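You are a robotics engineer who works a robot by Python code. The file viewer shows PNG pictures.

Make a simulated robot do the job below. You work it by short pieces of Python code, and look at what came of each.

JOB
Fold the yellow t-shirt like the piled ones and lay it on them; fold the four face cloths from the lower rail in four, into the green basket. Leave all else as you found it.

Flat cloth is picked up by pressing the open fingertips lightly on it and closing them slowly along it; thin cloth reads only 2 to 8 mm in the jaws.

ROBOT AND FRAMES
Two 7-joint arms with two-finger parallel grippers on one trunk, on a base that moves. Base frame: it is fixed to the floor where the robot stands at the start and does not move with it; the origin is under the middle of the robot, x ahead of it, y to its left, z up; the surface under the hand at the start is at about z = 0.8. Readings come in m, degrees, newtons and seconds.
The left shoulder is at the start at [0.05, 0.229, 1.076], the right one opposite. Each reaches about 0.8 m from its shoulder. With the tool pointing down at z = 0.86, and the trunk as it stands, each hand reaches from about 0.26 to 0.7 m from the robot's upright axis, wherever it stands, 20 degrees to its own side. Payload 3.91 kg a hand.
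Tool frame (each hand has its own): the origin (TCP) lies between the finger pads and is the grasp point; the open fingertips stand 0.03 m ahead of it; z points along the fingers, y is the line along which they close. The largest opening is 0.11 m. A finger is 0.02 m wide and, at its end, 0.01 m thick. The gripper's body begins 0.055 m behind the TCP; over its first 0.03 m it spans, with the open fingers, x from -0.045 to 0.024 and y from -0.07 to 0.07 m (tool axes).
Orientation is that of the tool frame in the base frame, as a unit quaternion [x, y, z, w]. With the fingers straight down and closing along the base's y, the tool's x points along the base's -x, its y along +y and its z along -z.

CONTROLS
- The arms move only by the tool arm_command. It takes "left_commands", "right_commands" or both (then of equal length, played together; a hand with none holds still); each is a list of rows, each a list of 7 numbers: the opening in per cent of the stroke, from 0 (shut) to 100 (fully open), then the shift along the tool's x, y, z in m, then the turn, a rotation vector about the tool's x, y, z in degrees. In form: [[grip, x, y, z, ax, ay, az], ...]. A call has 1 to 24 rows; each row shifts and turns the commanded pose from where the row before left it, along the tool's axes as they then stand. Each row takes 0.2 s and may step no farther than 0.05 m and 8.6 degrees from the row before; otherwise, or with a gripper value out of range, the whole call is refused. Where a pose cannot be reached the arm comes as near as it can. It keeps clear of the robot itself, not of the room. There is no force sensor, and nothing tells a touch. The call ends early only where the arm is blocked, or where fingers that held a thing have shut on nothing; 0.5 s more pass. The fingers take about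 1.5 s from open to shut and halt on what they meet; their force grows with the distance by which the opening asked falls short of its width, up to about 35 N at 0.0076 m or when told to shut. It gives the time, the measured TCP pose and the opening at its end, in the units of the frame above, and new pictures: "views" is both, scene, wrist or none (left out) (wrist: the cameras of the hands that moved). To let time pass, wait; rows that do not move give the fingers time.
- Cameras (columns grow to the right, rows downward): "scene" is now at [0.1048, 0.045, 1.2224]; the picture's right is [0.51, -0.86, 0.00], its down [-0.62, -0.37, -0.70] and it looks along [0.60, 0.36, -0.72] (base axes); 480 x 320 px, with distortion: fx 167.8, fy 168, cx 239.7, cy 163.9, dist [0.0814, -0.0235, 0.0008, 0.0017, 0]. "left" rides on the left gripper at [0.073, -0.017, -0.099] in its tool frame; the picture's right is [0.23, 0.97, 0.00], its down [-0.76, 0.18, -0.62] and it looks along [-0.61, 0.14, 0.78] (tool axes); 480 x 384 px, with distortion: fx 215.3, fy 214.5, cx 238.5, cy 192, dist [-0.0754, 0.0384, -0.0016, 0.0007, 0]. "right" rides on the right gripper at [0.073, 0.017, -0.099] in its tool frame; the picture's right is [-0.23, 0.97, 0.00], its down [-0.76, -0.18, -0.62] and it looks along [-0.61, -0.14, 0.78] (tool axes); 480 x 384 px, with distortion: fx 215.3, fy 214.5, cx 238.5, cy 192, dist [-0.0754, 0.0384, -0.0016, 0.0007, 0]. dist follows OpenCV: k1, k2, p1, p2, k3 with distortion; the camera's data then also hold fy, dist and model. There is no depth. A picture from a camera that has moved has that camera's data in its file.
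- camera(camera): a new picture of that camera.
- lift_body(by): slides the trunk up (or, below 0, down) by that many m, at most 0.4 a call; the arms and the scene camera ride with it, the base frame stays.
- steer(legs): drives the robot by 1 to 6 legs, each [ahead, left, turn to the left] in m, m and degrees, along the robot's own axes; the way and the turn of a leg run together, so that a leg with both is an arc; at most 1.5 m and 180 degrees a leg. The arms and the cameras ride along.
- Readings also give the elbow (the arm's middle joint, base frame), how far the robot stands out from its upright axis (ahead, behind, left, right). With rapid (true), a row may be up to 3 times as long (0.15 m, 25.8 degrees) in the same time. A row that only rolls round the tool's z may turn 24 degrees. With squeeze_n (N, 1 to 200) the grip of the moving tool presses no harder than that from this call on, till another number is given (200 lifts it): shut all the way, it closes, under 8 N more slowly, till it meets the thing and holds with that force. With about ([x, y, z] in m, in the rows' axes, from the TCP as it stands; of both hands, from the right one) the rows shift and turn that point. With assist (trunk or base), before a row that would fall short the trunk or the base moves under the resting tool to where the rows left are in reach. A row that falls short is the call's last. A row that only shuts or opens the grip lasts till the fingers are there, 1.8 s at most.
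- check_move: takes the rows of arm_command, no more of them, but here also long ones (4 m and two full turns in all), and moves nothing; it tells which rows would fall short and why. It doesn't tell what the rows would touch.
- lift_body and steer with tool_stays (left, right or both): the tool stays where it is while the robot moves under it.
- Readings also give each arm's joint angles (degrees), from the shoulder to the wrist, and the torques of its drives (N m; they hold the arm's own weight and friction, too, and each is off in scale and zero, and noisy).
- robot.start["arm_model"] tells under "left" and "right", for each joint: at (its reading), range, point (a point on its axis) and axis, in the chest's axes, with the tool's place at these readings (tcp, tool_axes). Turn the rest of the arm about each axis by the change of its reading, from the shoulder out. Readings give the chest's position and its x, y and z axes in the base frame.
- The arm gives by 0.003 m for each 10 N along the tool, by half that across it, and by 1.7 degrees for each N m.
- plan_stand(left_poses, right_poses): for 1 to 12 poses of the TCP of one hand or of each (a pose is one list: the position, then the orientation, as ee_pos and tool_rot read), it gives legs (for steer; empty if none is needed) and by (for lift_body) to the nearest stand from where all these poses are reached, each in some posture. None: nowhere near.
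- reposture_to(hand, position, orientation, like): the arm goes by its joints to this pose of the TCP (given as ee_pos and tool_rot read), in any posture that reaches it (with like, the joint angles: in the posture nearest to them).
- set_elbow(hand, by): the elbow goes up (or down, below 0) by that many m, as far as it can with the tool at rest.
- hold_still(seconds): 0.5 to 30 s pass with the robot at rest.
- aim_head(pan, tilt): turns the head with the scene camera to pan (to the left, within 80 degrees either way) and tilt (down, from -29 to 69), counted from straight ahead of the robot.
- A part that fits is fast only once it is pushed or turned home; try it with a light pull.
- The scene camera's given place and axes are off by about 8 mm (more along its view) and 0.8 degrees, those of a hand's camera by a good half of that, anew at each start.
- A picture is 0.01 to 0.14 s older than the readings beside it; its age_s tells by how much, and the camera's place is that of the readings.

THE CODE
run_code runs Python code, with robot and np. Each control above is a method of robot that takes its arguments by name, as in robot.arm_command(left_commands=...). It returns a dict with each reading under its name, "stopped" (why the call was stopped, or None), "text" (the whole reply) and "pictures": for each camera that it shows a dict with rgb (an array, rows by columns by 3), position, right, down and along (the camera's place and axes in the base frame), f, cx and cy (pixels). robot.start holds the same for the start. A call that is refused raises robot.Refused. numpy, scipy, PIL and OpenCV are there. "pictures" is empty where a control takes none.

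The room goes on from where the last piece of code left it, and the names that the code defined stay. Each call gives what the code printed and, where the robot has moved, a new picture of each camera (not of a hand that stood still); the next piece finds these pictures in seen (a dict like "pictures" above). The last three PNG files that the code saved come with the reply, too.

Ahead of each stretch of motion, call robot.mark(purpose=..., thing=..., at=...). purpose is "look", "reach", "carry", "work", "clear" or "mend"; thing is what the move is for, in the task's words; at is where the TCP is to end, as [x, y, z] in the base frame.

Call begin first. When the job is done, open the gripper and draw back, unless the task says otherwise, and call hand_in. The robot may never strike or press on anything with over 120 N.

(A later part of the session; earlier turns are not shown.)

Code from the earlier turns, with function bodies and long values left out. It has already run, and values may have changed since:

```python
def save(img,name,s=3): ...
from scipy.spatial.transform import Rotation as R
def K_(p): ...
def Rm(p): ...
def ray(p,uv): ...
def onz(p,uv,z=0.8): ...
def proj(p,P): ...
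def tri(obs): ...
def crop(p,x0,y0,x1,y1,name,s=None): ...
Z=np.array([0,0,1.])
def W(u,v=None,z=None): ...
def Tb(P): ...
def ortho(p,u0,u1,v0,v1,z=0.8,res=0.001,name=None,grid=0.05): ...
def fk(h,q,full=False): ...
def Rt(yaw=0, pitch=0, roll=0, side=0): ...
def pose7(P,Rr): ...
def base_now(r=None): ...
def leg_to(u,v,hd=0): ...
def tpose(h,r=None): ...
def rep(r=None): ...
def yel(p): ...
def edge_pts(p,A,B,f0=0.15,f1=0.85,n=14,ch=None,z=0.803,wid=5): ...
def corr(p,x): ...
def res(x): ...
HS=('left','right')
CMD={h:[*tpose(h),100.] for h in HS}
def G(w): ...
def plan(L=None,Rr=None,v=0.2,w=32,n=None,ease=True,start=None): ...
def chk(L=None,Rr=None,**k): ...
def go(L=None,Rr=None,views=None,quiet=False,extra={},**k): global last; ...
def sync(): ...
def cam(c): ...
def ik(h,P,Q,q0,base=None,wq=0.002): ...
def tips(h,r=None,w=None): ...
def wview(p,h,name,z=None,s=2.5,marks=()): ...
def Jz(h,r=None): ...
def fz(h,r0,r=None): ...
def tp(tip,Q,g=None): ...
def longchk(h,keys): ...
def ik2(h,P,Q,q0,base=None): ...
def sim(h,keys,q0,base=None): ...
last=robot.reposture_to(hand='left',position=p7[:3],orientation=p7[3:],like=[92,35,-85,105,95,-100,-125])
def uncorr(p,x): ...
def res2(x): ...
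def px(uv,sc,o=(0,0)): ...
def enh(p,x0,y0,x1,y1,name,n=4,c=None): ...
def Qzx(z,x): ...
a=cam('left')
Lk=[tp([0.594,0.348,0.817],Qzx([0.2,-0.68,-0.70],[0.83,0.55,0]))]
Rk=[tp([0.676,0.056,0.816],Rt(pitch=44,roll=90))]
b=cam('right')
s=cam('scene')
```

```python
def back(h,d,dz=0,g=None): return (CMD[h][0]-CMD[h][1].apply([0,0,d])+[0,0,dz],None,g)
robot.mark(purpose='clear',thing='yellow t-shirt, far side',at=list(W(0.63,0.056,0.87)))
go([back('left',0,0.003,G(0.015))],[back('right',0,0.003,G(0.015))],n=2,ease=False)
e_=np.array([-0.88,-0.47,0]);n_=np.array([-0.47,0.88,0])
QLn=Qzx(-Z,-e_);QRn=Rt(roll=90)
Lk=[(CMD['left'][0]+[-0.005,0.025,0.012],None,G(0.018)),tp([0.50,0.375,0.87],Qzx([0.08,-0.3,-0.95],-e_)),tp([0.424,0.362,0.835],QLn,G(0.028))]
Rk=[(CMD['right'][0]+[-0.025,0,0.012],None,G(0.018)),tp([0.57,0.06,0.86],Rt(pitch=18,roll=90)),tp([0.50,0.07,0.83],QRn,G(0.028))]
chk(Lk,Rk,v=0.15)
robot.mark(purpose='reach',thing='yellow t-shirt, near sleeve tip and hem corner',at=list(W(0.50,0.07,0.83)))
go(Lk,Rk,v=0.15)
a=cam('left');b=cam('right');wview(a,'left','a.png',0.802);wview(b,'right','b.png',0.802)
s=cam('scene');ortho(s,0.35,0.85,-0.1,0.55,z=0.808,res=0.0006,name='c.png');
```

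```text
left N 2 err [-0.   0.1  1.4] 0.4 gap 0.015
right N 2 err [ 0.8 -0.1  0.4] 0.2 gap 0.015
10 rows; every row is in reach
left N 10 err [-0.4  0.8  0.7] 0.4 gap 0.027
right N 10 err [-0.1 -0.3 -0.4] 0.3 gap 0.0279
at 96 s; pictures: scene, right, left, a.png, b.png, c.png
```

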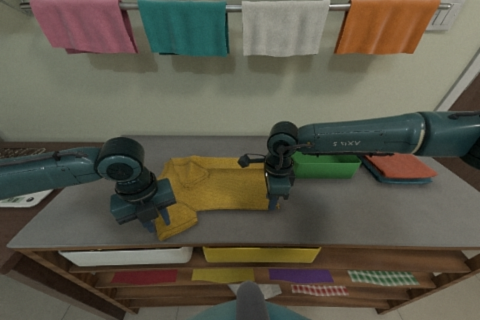

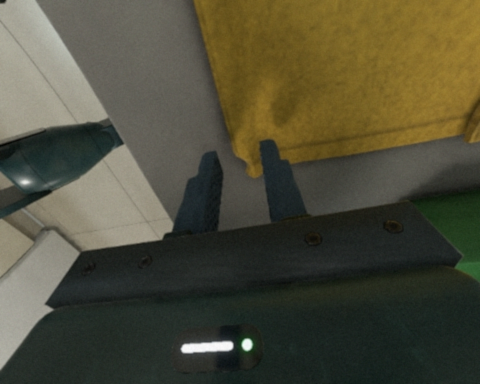

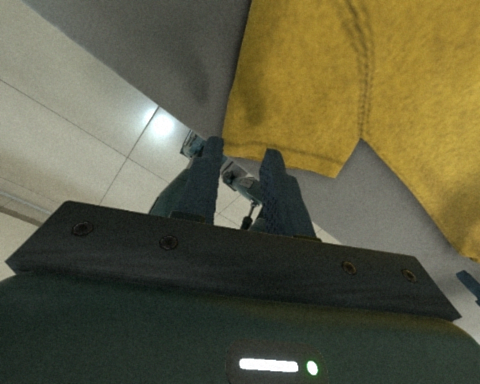

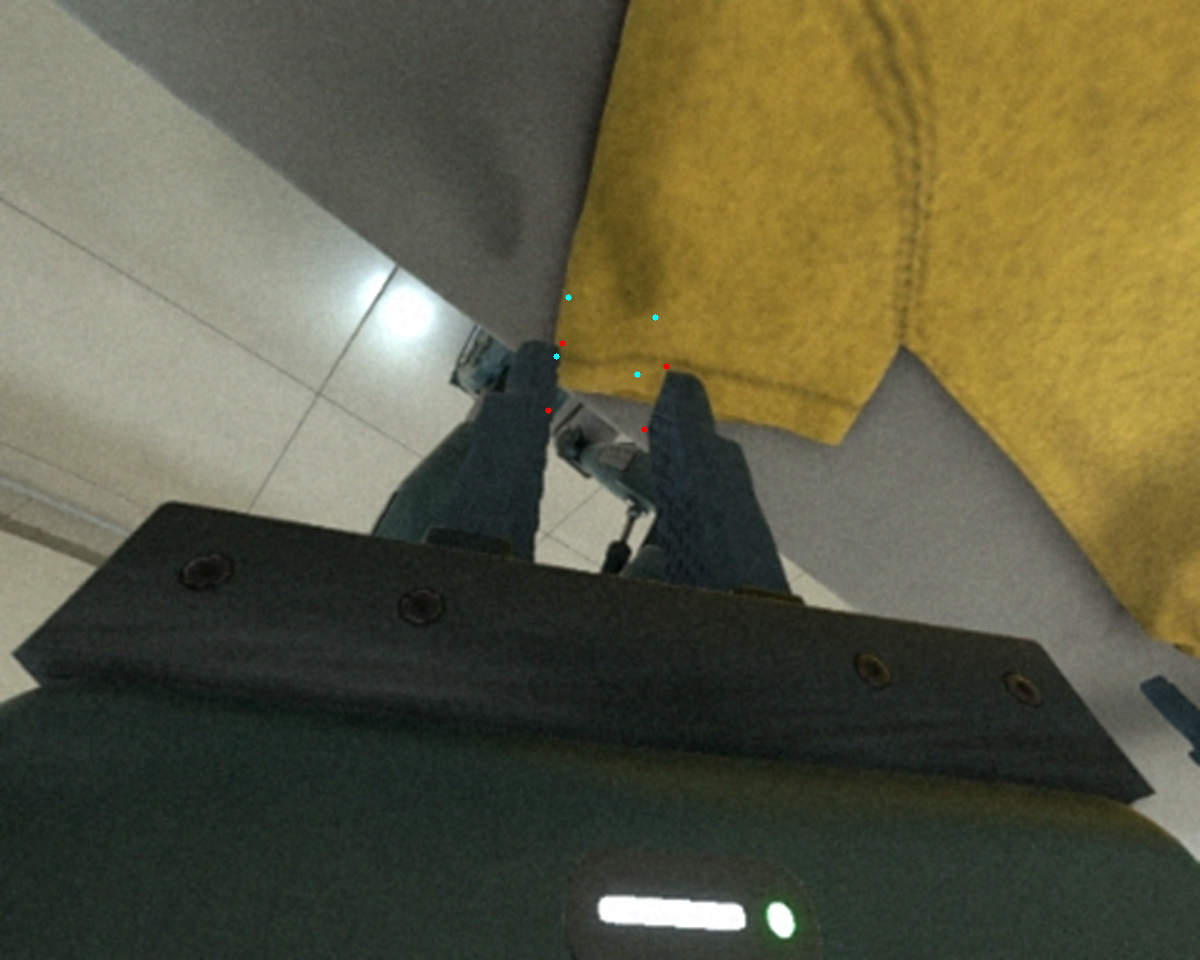

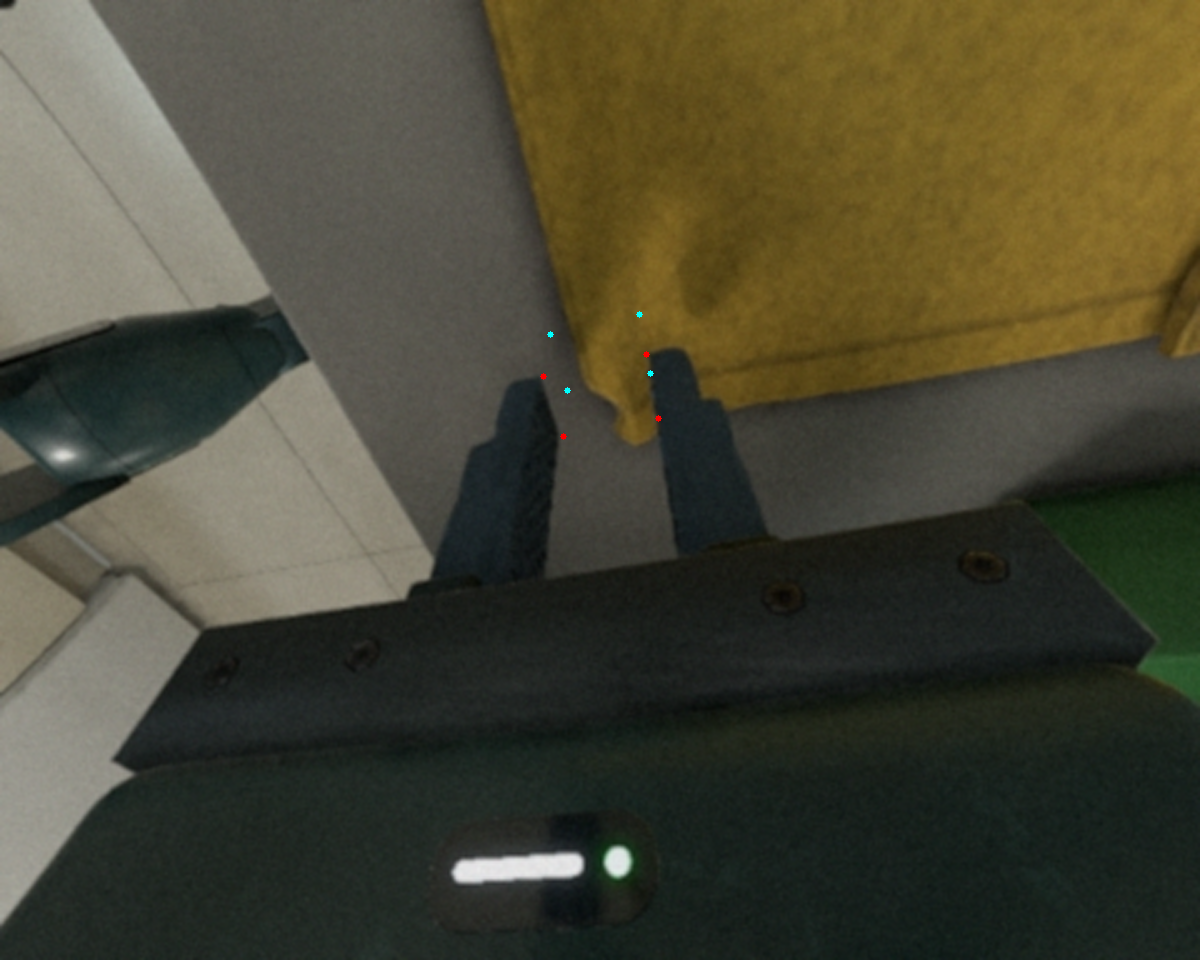

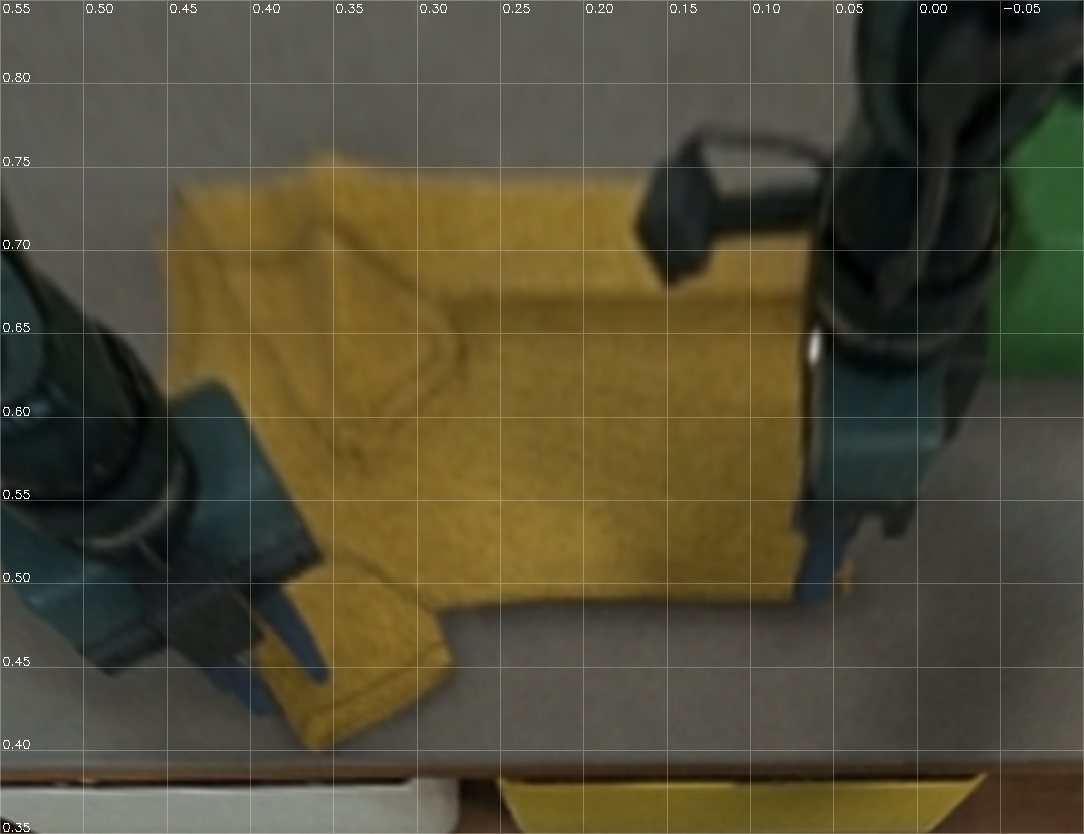

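```python
tL=np.array([0.424,0.362,0.7975])+n_*0.006;tR=np.array([0.502,0.074,0.7978])
r0=last
go([tp(tL+[0,0,0.008],QLn),tp(tL,QLn)],[tp(tR+[0,0,0.008],QRn),tp(tR,QRn)],v=0.05)
print([np.round(fz(h,r0),1) for h in HS])
a=cam('left');crop(a,140,60,360,240,'c.png')
robot.mark(purpose='work',thing='yellow t-shirt, near side: pinch',at=list(W(0.511,0.074,0.828)))
go([tp(tL-n_*0.009,QLn,0)],[tp(tR+[0.009,0,0],QRn,0)],n=7,ease=False)
print([np.round(fz(h,r0),1) for h in HS])
a=cam('left');b=cam('right');crop(a,140,60,360,240,'a.png');crop(b,140,60,360,240,'b.png')
```

```text
left N 6 err [-0.1  0.8  4.2] 0.5 gap 0.0267
right N 6 err [-0.1 -0.6  1.8] 0.4 gap 0.0279
[array([ 1.7, -0.5,  6.5]), array([1.7, 1.8, 1.5])]
c.png origin 140 60 scale 5
left N 7 err [-0.4  1.7  4.3] 0.4 gap 0.003
right N 7 err [-1.  -0.5  2.1] 0.4 gap 0.0027
[array([-1.1,  1.3,  8.2]), array([-1. , -0.3,  3.6])]
a.png origin 140 60 scale 5
b.png origin 140 60 scale 5
at 99 s; pictures: scene, right, left, c.png, a.png, b.png
```

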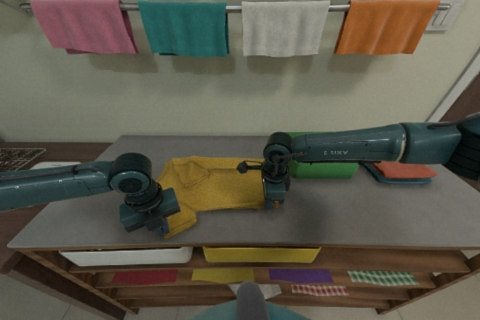

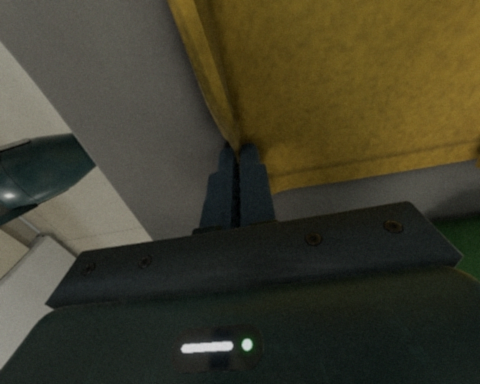

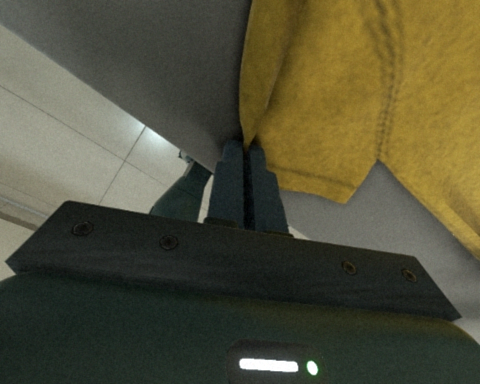

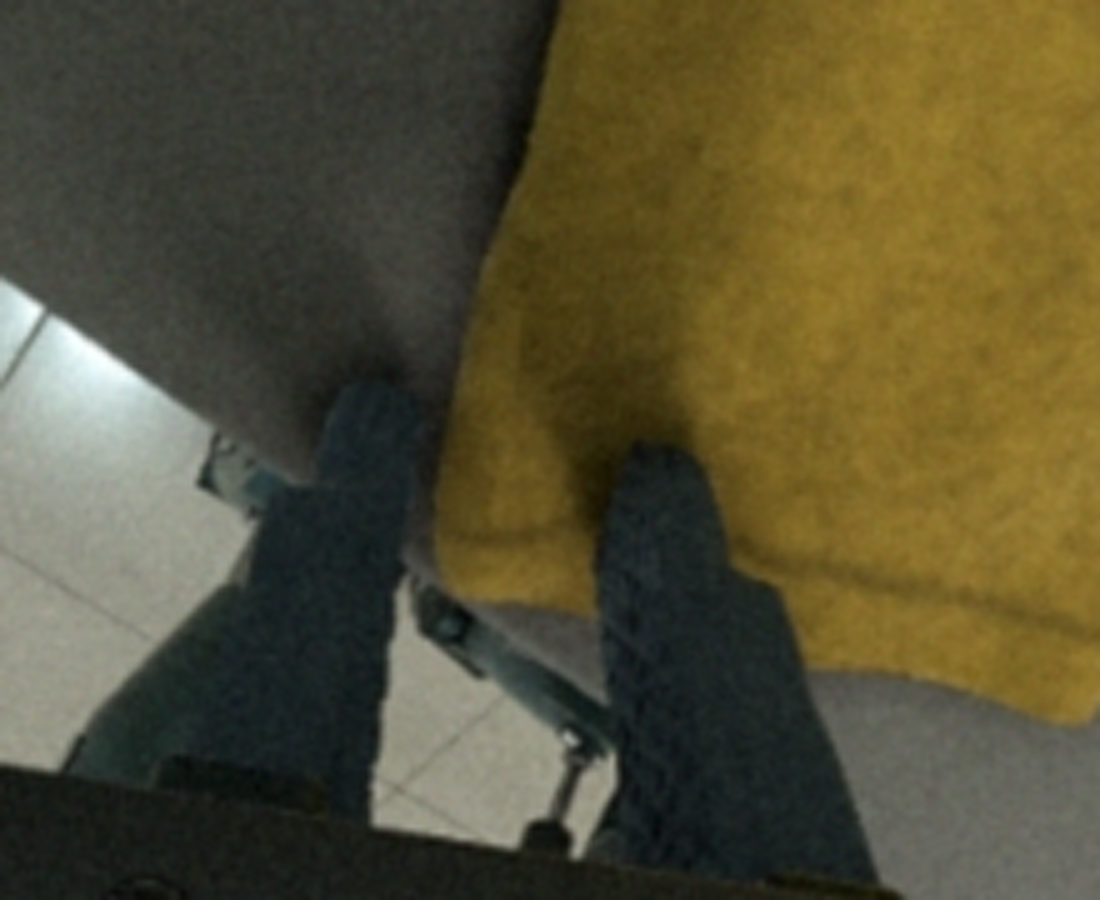

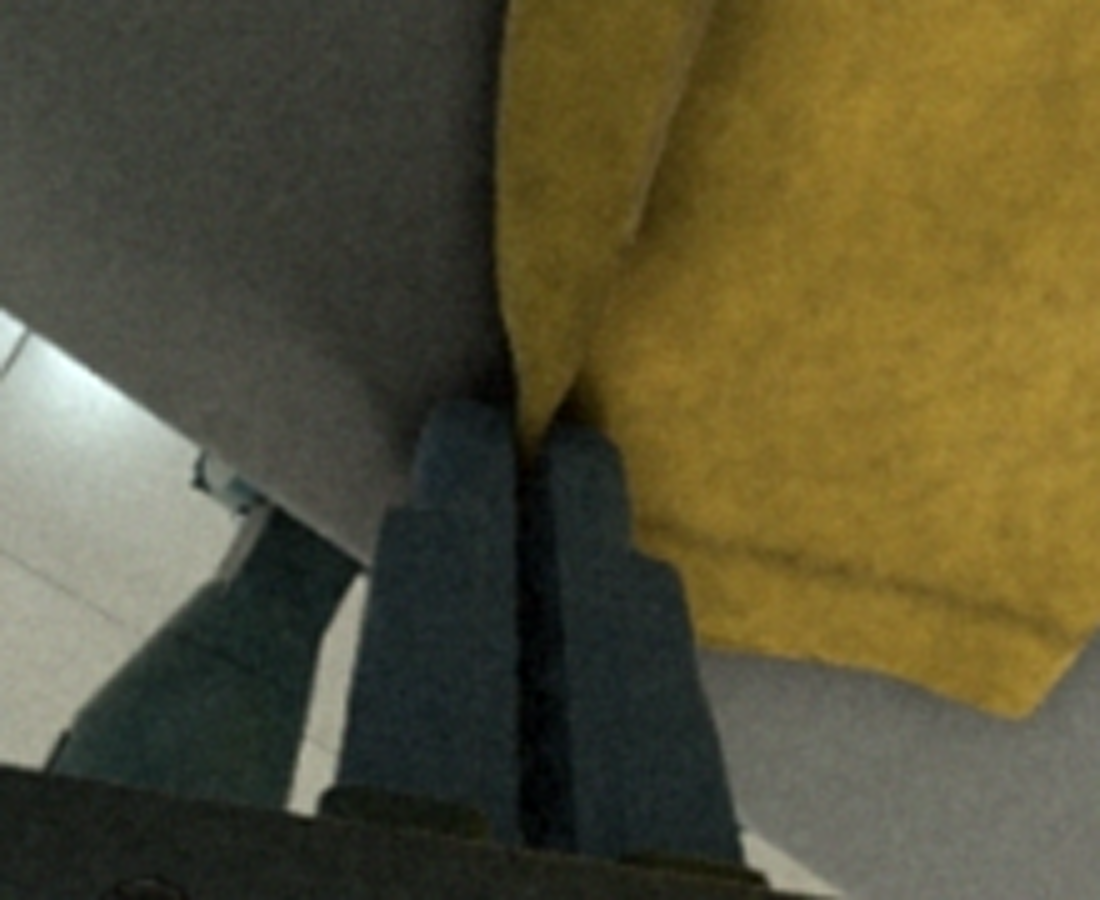

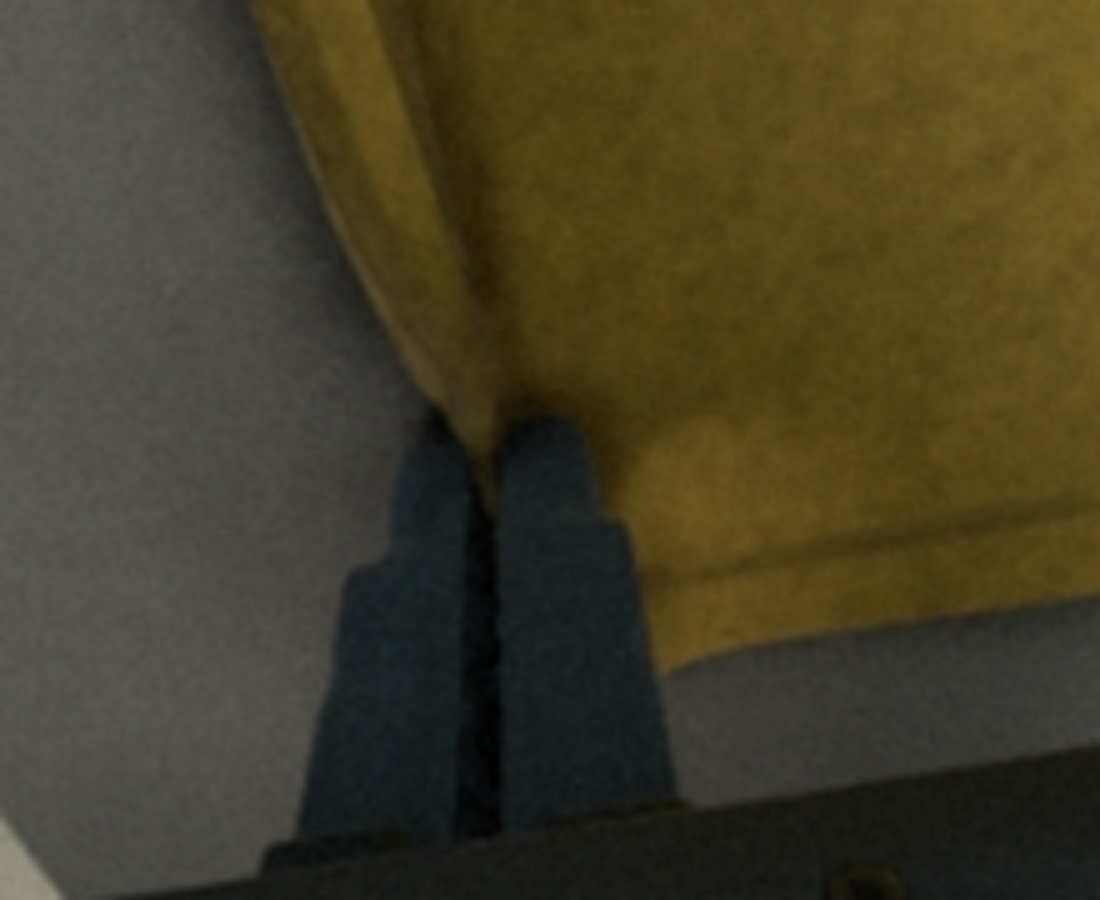

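```python
Lk=[tp([0.415,0.36,0.82],Qzx([0,-0.08,-1],[0.86,0.5,0])),tp([0.338,0.362,0.868],Qzx([-0.1,-0.33,-0.94],[0.72,0.68,0]))]
Rk=[tp([0.50,0.074,0.81],Rt(pitch=-3,roll=90)),tp([0.412,0.074,0.828],Rt(pitch=-15,roll=90))]
chk(Lk,Rk,v=0.09,w=20)
robot.mark(purpose='work',thing='yellow t-shirt: draw it nearer by its near side',at=list(W(Rk[-1][0])))
go(Lk,Rk,v=0.09,w=20)
s=cam('scene');crop(s,120,110,360,290,'a.png');ortho(s,0.3,0.8,-0.1,0.55,z=0.812,res=0.0006,name='b.png');
b=cam('right');ortho(b,0.35,0.7,-0.05,0.25,z=0.81,res=0.0004,name='c.png');
```

```text
8 rows; every row is in reach
left N 8 err [0.5 0.1 0.9] 0.6 gap 0.003
right N 8 err [ 0.4 -0.4 -0.6] 0.3 gap 0.0027
a.png origin 120 110 scale 5
at 101 s; pictures: scene, right, left, a.png, b.png, c.png
```

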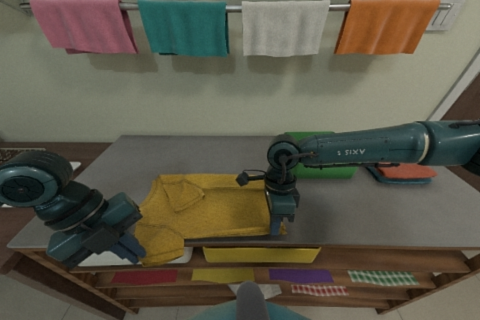

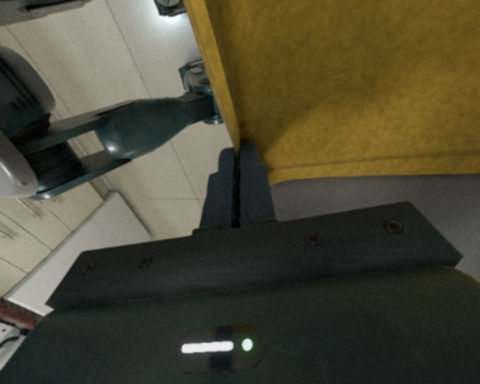

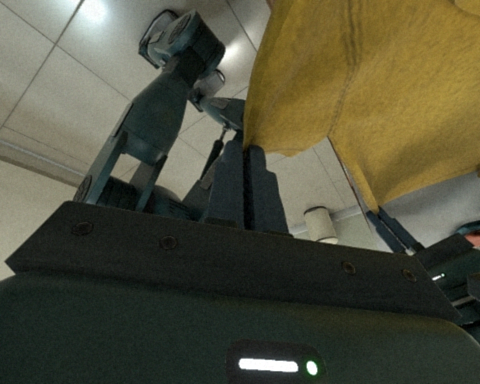

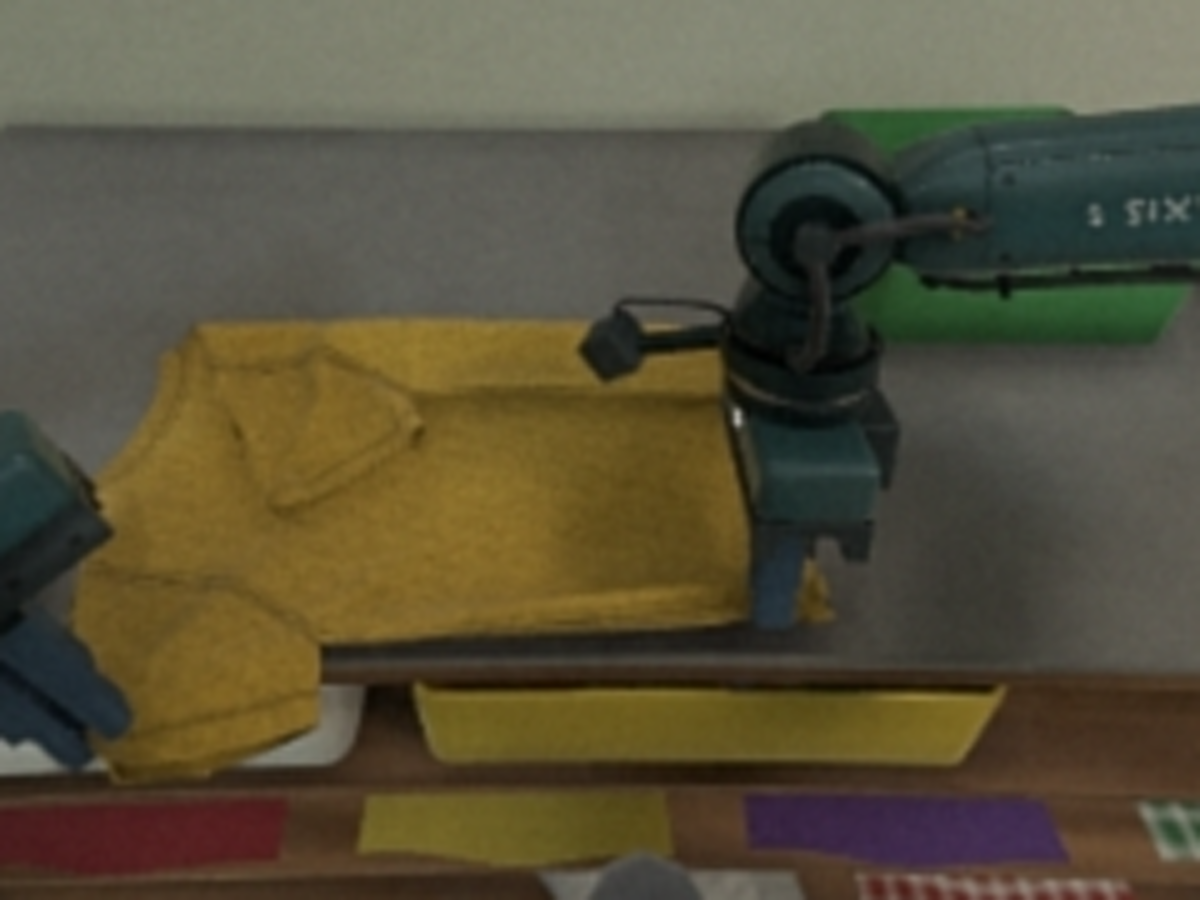

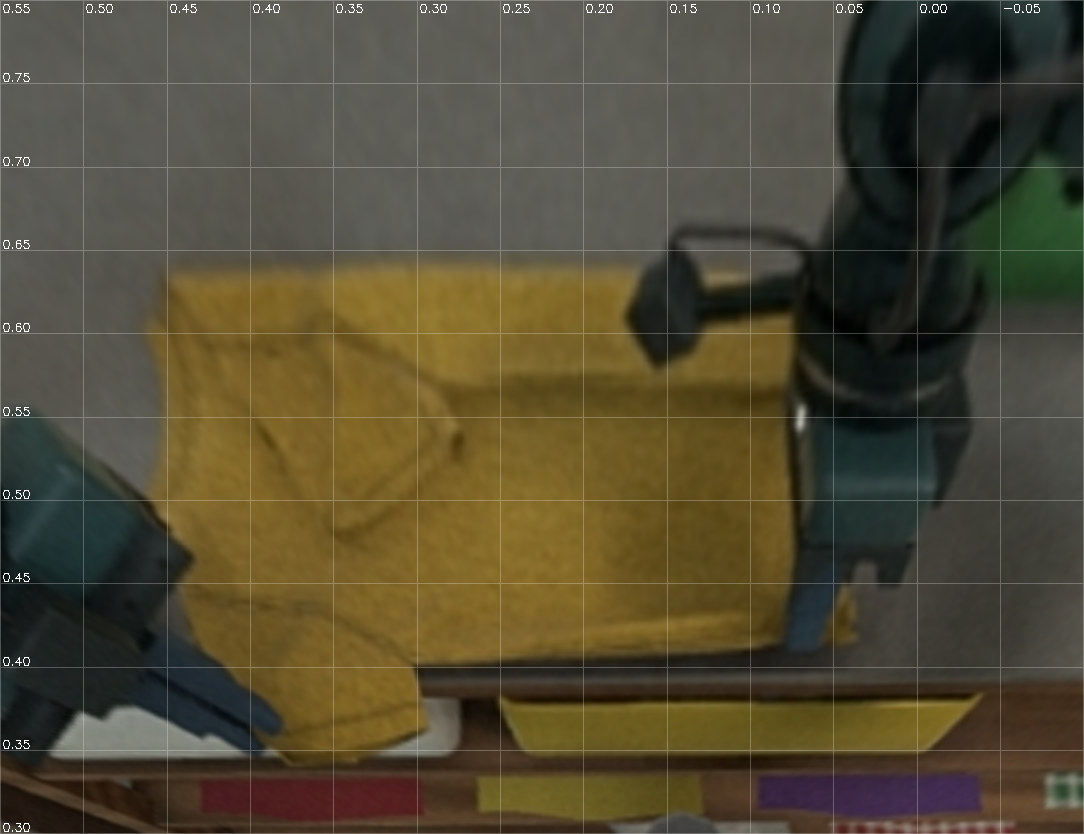

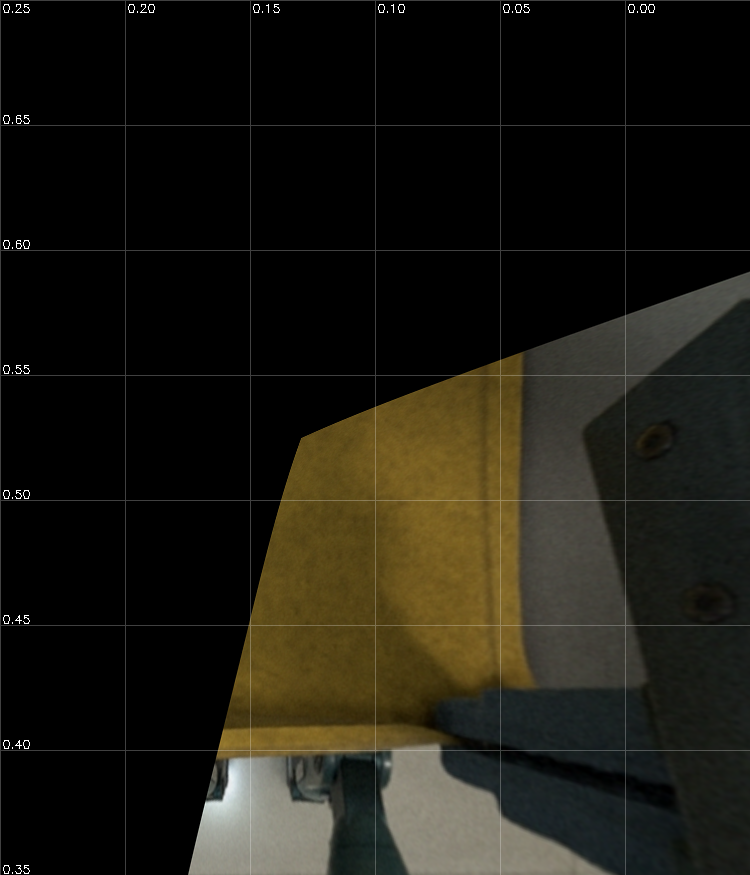

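```python
Lk=[tp([0.44,0.361,0.925],Qzx([-0.08,-0.5,-0.86],[0.1,0.9,0])),tp([0.535,0.36,0.90],Qzx([-0.22,-0.6,-0.77],[-0.55,0.8,0])),tp([0.605,0.36,0.833],Qzx([-0.31,-0.63,-0.71],[-0.88,0.47,0]))]
Rk=[tp([0.45,0.074,0.848],Rt(pitch=-25,roll=90)),tp([0.49,0.073,0.845],Rt(pitch=-34,roll=90)),tp([0.522,0.072,0.822],Rt(pitch=-40,roll=90))]
chk(Lk,Rk,v=0.1,w=28)
robot.mark(purpose='work',thing='yellow t-shirt: fold the near side in',at=list(W(Rk[-1][0])))
go(Lk,Rk,v=0.1,w=28);rep()
s=cam('scene');crop(s,120,110,360,270,'a.png');ortho(s,0.35,0.75,-0.1,0.55,z=0.81,res=0.0006,name='b.png');
```

```text
24 rows; every row is in reach
left N 24 err [-0.3  0.1  2. ] 0.4 gap 0.003
right N 24 err [-0.1  0.1  0. ] 0.3 gap 0.0027
t 106.5 stopped None base (array([0.0691, 0.1581, 1.0745]), np.float64(-0.333192887800017))
left [0.614  0.3791 0.8563] z [-0.31 -0.63 -0.71] x [-0.89  0.46 -0.02] gap 0.003 
   q [82.8, 36.5, -93.2, 50.5, 133.6, -91.1, -16.4] elb [0.38  0.554 1.041] 
   tq [15.36, 1.34, 5.22, -0.29, 0.6, -0.16, 0.02]
right [0.5411 0.0721 0.845 ] z [-0.64 -0.   -0.77] x [ 0.  1. -0.] gap 0.0027 
   q [87.0, 9.1, -103.4, 50.2, -57.4, 108.0, -48.3] elb [ 0.426 -0.103  1.054] 
   tq [16.69, 0.8, 4.41, 0.13, 0.2, 0.28, 0.07]
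a.png origin 120 110 scale 5
at 107 s; pictures: scene, right, left, a.png, b.png
```

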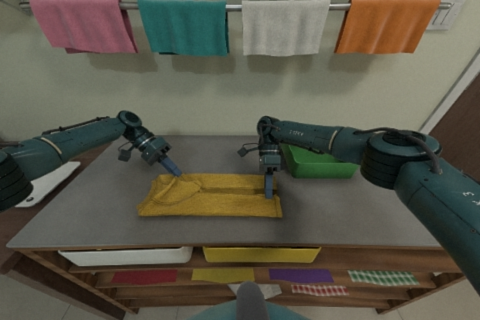

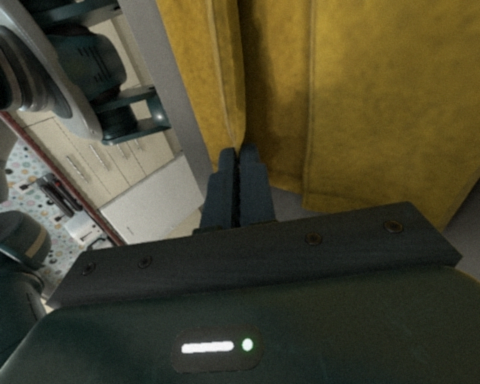

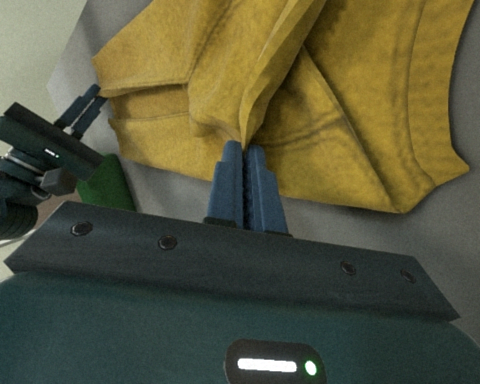

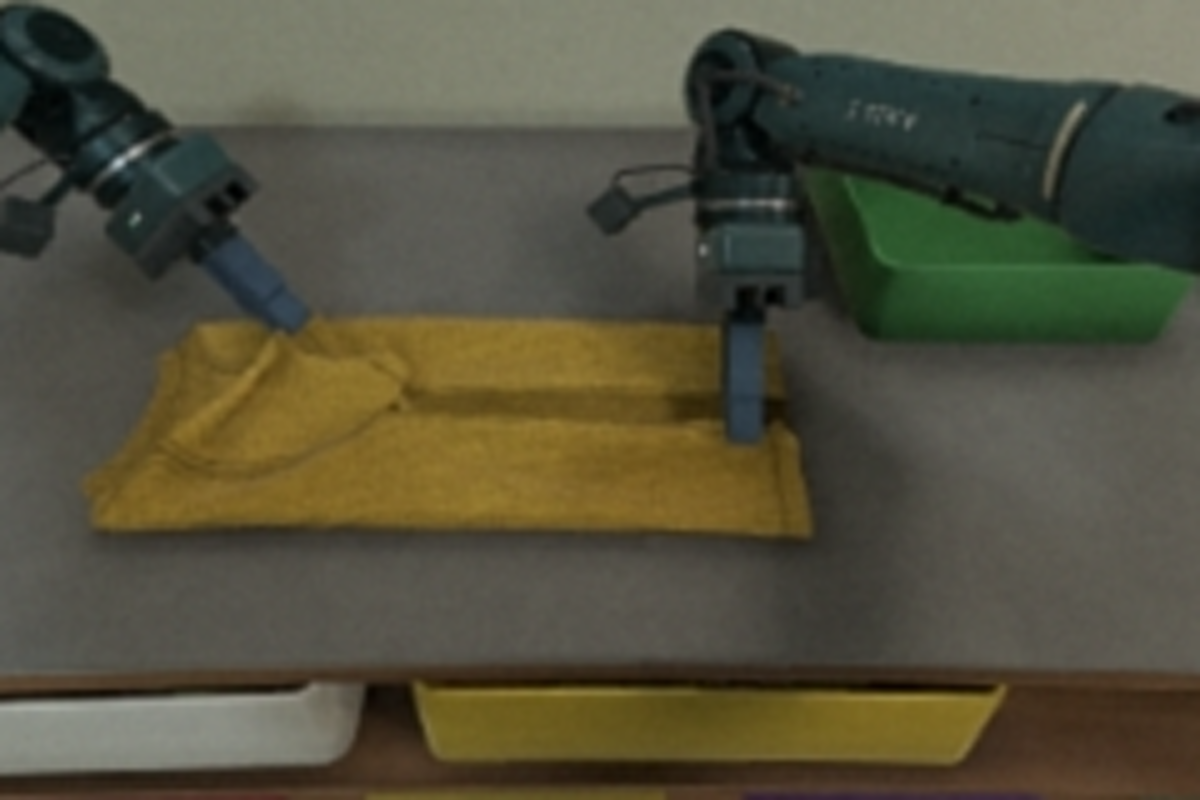

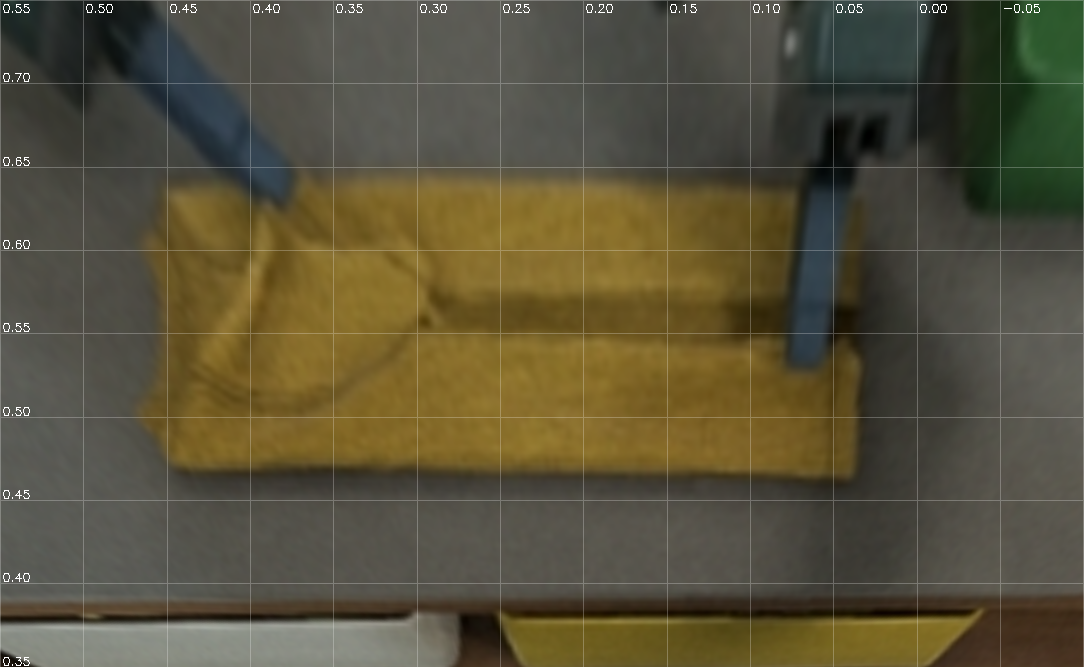

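```python
go([tp([0.612,0.36,0.822],Qzx([-0.31,-0.63,-0.71],[-0.88,0.47,0]))],[tp([0.526,0.072,0.815],Rt(pitch=-40,roll=90))],v=0.04)
robot.mark(purpose='clear',thing='yellow t-shirt, near side',at=list(W(0.55,0.07,0.88)))
go([back('left',0,0.003,G(0.015))],[back('right',0,0.003,G(0.015))],n=2,ease=False)
Lk=[(CMD['left'][0]+[0.012,0.022,0.014],None,G(0.018)),tp([0.62,0.36,0.885],Qzx([-0.1,-0.35,-0.93],[-0.3,0.9,0]),G(0.028))]
Rk=[(CMD['right'][0]+[0.02,0,0.014],None,G(0.018)),tp([0.52,0.05,0.87],Rt(pitch=-10,roll=55),G(0.028))]
chk(Lk,Rk,v=0.15,w=38)
go(Lk,Rk,v=0.15,w=38);rep()
s=cam('scene');crop(s,120,110,460,270,'a.png');ortho(s,0.35,0.95,-0.6,0.55,z=0.81,res=0.0008,name='b.png');s7=s
```

```text
left N 4 err [-0.3  0.4  2.1] 0.4 gap 0.003
right N 4 err [ 0.6 -0.4 -0.1] 0.3 gap 0.0027
left N 2 err [-0.3  0.2  2.2] 0.4 gap 0.015
right N 2 err [ 0.5 -0.4 -0.7] 0.3 gap 0.0147
9 rows; every row is in reach
left N 9 err [-0.4 -0.1  2.5] 0.7 gap 0.027
right N 9 err [-0.4  0.5 -0.4] 0.3 gap 0.0288
t 110.9 stopped None base (array([0.0694, 0.1579, 1.0754]), np.float64(-0.3386367620251356))
left [0.6226 0.3704 0.9154] z [-0.09 -0.34 -0.93] x [-0.36  0.89 -0.29] gap 0.027 
   q [94.1, 40.2, -93.8, 70.2, 113.6, -84.5, -40.5] elb [0.371 0.57  1.092] 
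   tq [15.09, -0.16, 6.08, -1.09, 0.45, -0.08, -0.05]
right [0.5248 0.0505 0.8991] z [-0.17 -0.   -0.99] x [-0.57  0.82  0.1 ] gap 0.0288 
   q [99.2, 28.0, -100.7, 90.9, -73.3, 88.5, -64.5] elb [ 0.396 -0.201  1.117] 
   tq [15.4, 0.75, 6.37, -0.2, -0.03, -0.12, 0.09]
a.png origin 120 110 scale 4
at 111 s; pictures: scene, right, left, a.png, b.png
```

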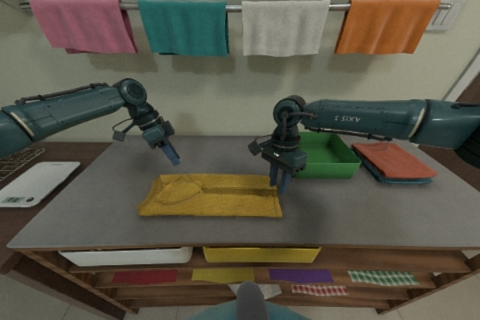

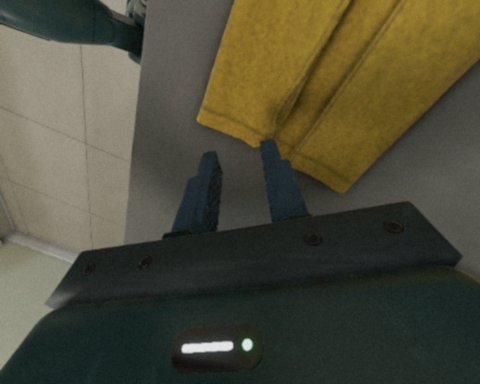

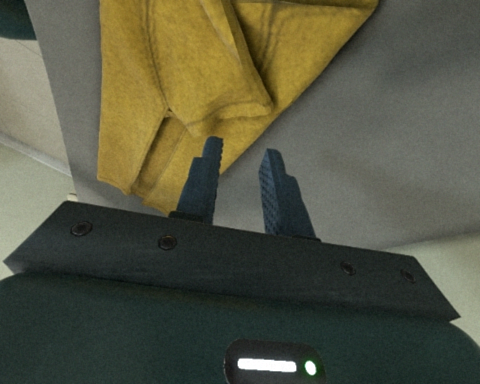

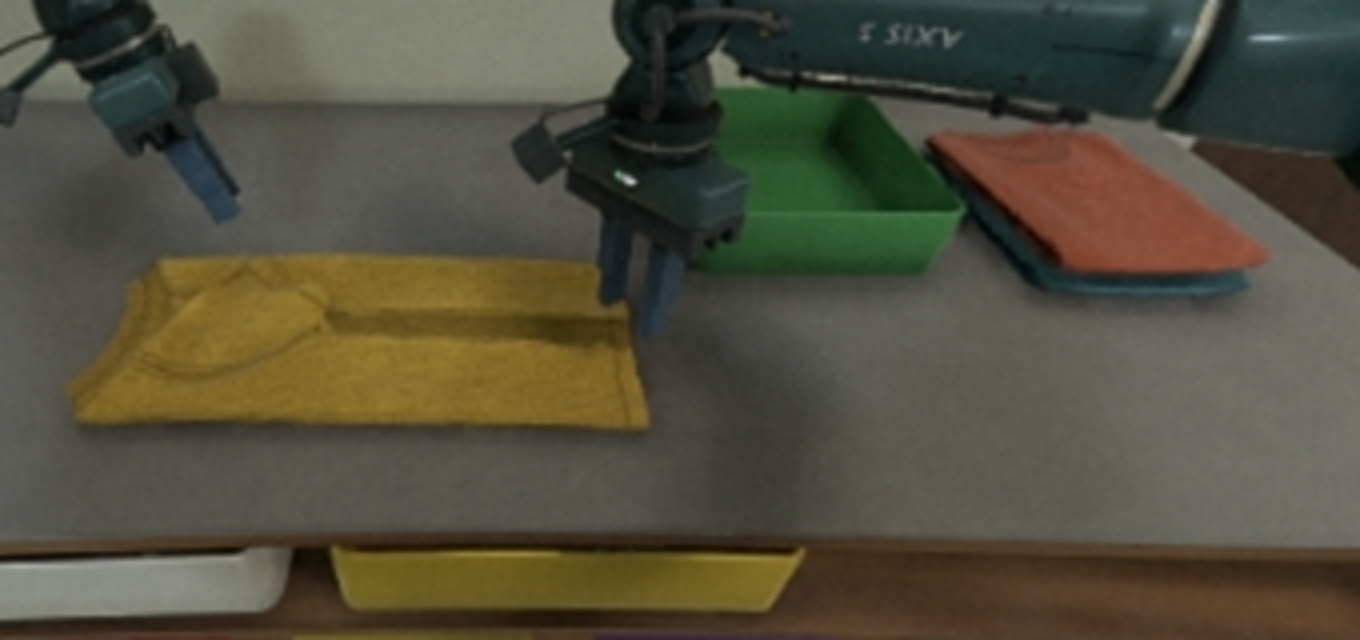

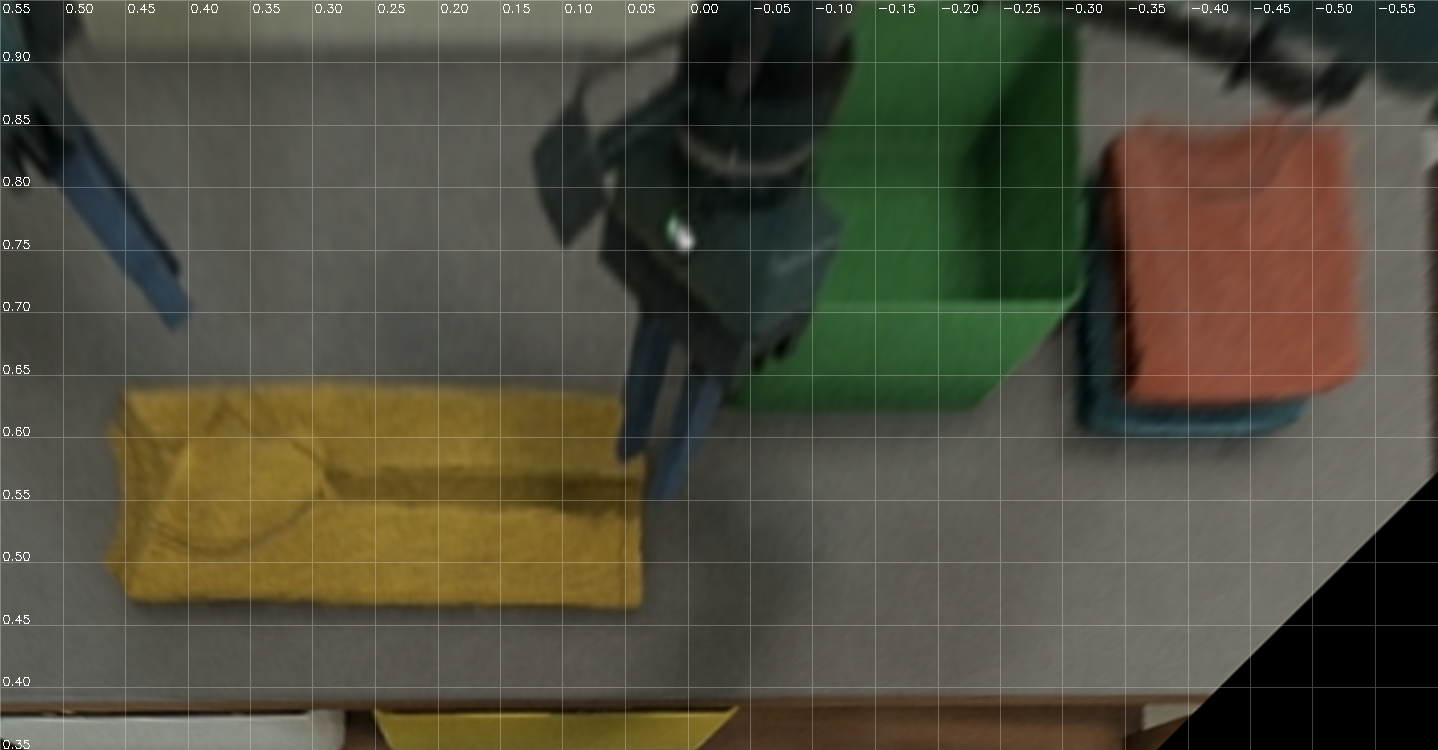

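```python
def Qend(lean,spread,h):
    # closing along v; lean>0: fingers point to -v ; spread: wrists apart along u
    Q=Rt(pitch=-spread,roll=180) if h=='left' else Rt(pitch=spread,roll=0)
    return R.from_euler('x',-lean,degrees=True)*Q
UL,UR=0.610,0.492
def B(u,v,z=1.076,hd=0): return (np.array([u,v,z]),hd)
for h,uu in(('left',UL),('right',UR)):
    print(h);q=last[h+'_joint angles']
    q=sim(h,[(CMD[h][0]+[0.02,-0.058,0],CMD[h][1]),tp([uu,0.046,0.80],Qend(0,10,h)),tp([uu,0.15,0.90],Qend(18,10,h))],q,B(0.09,0.10))
    q=sim(h,[tp([uu,0.38,0.90],Qend(18,10,h)),tp([uu,0.425,0.83],Qend(30,10,h)),tp([uu,0.40,0.88],Qend(10,10,h)),tp([uu,0.245,0.80],Qend(0,10,h)),tp([uu,0.38,1.0],Qend(0,10,h))],q,B(0.09,0.33))
    Q=Qend(0,10,h);P=np.array([uu,0.38,1.0]);c=np.array([0.551,0.38,1.0]);K=[tp(P,Q)]
    for an in(45,90):
        Rz=R.from_euler('z',an,degrees=True);K.append(tp(c+Rz.apply(P-c)+[0,-0.05*an/90,0.06*an/90],Rz*Q))
    Q=K[-1][1];P=K[-1][0]+Q.apply([0,0,0.03])
    K+=[tp(P+[0.29,0,-0.04],R.from_euler('y',-55,degrees=True)*Q),tp(P+[0.07,0,-0.2],R.from_euler('y',-45,degrees=True)*Q)]
    q=sim(h,K,q,B(0.09,0.33))
```

```text
left
   [0.643 0.313 0.913] [ 94  39 -94  69 114 -85 -41] err 0 0 elb [0.39 0.51 1.09]
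   [0.615 0.046 0.83 ] [  86   -9  -97   41  100  -89 -130] err 0 0 elb [0.44 0.26 1.05]
   [0.615 0.159 0.928] [  91   22  -86   70  109  -88 -133] err 0 0 elb [0.43 0.43 1.08]
   [0.615 0.389 0.928] [  91   22  -86   70  109  -88 -133] err 0 0 elb [0.43 0.66 1.08]
   [0.615 0.44  0.856] [  80   33  -83   74  111  -78 -146] err 0 0 elb [0.41 0.71 1.03]
   [0.615 0.405 0.909] [  92   21  -90   70  105  -90 -132] err 0 0 elb [0.44 0.65 1.09]
   [0.615 0.245 0.83 ] [  85  -17  -97   29  100  -90 -134] err 0 0 elb [0.43 0.45 1.05]
   [0.615 0.38  1.03 ] [ 106    9  -91   56  110 -107 -130] err 0 0 elb [0.44 0.59 1.16]
   [0.615 0.38  1.03 ] [ 107    9  -92   56  111 -106 -130] err 0 0 elb [0.44 0.59 1.16]
   [0.596 0.4   1.06 ] [113  19 -95  68 119 -99 -83] err 0 0 elb [0.42 0.64 1.19]
   [0.551 0.394 1.09 ] [122  25 -99  85 123 -89 -30] err 0 0 elb [0.39 0.67 1.23]
   [0.817 0.394 1.037] [ 109   14 -112   62   74  -40  -31] err 0 0 elb [0.43 0.62 1.17]
   [0.6   0.394 0.881] [ 104   30 -117  116   41  -59   13] err 0 0 elb [0.41 0.7  1.13]
right
   [ 0.545 -0.008  0.9  ] [  99   29 -101   91  -73   88  -64] err 0 0 elb [ 0.42 -0.26  1.12]
   [0.487 0.046 0.83 ] [  96   25 -108  114 -102   74  -88] err 0 0 elb [ 0.43 -0.24  1.1 ]
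   [0.487 0.159 0.928] [ 106   -6 -100   88  -84   97  -91] err 0 0 elb [ 0.44 -0.08  1.15]
   [0.487 0.389 0.928] [ 106   -6 -100   88  -84   97  -91] err 0 0 elb [0.44 0.15 1.15]
   [0.487 0.44  0.856] [  90  -23 -102   64  -96  108  -97] err 0 0 elb [0.42 0.24 1.07]
   [0.487 0.405 0.909] [ 95  -3 -92  90 -95  98 -89] err 0 0 elb [0.45 0.14 1.1 ]
   [0.487 0.245 0.83 ] [  86   33  -98  118 -107   82  -93] err 0 0 elb [ 0.41 -0.05  1.06]
   [0.487 0.38  1.03 ] [105   7 -81  95 -84  99 -91] err 0 0 elb [0.44 0.08 1.16]
   [0.487 0.38  1.03 ] [105   7 -81  95 -84  99 -91] err 0 0 elb [0.44 0.08 1.16]
   [0.506 0.31  1.06 ] [ 102   21  -73   99  -80  101 -144] err 0 0 elb [0.43 0.01 1.15]
   [0.551 0.266 1.09 ] [  91   20  -54   98  -85  115 -172] err 46 18 elb [0.44 0.01 1.1 ]
   [0.817 0.266 1.037] [ 124    4 -147   70 -113   19 -172] err 50 25 elb [0.41 0.09 1.24]
   [0.6   0.266 0.881] [ 119   19 -135  116 -139   47 -150] err 6 4 elb [0.41 0.01 1.21]
at 111 s; pictures: none, as the robot has not moved
```

```python
def drive(u,v,hd=0,**k):
    global last
    last=robot.steer(legs=[leg_to(u,v,hd)],**k);sync()
    print('base',base_now(),last['stopped']);return last
robot.mark(purpose='reach',thing='yellow t-shirt, hem corners',at=list(W(UR,0.046,0.83)))
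drive(0.09,0.10)
k=tp([UR,0.03,0.885],Qend(0,10,'right'));p7=pose7(k[0],k[1])
last=robot.reposture_to(hand='right',position=p7[:3],orientation=p7[3:],like=[92,25,-92,110,90,-88,88])
sync();rep()
```

```text
base (array([0.0906, 0.0968, 1.0755]), np.float64(-0.03606084142630195)) None
t 116.6 stopped None base (array([0.0902, 0.0979, 1.0782]), np.float64(-0.03606084142630195))
left [0.6423 0.3133 0.9149] z [-0.09 -0.35 -0.93] x [-0.36  0.88 -0.29] gap 0.027 
   q [93.8, 40.2, -93.9, 70.2, 113.6, -84.2, -40.6] elb [0.39  0.512 1.093] 
   tq [15.18, 0.29, 6.19, -0.76, 0.39, -0.09, -0.03]
right [0.4865 0.0306 0.9145] z [ 0.17  0.   -0.99] x [-0.99 -0.   -0.17] gap 0.0288 
   q [93.8, 29.8, -89.4, 116.8, 84.1, -90.2, 86.9] elb [ 0.419 -0.268  1.097] 
   tq [12.69, 0.85, 6.27, -0.24, -0.17, -0.05, 0.01]
at 117 s; pictures: scene, right, left
```

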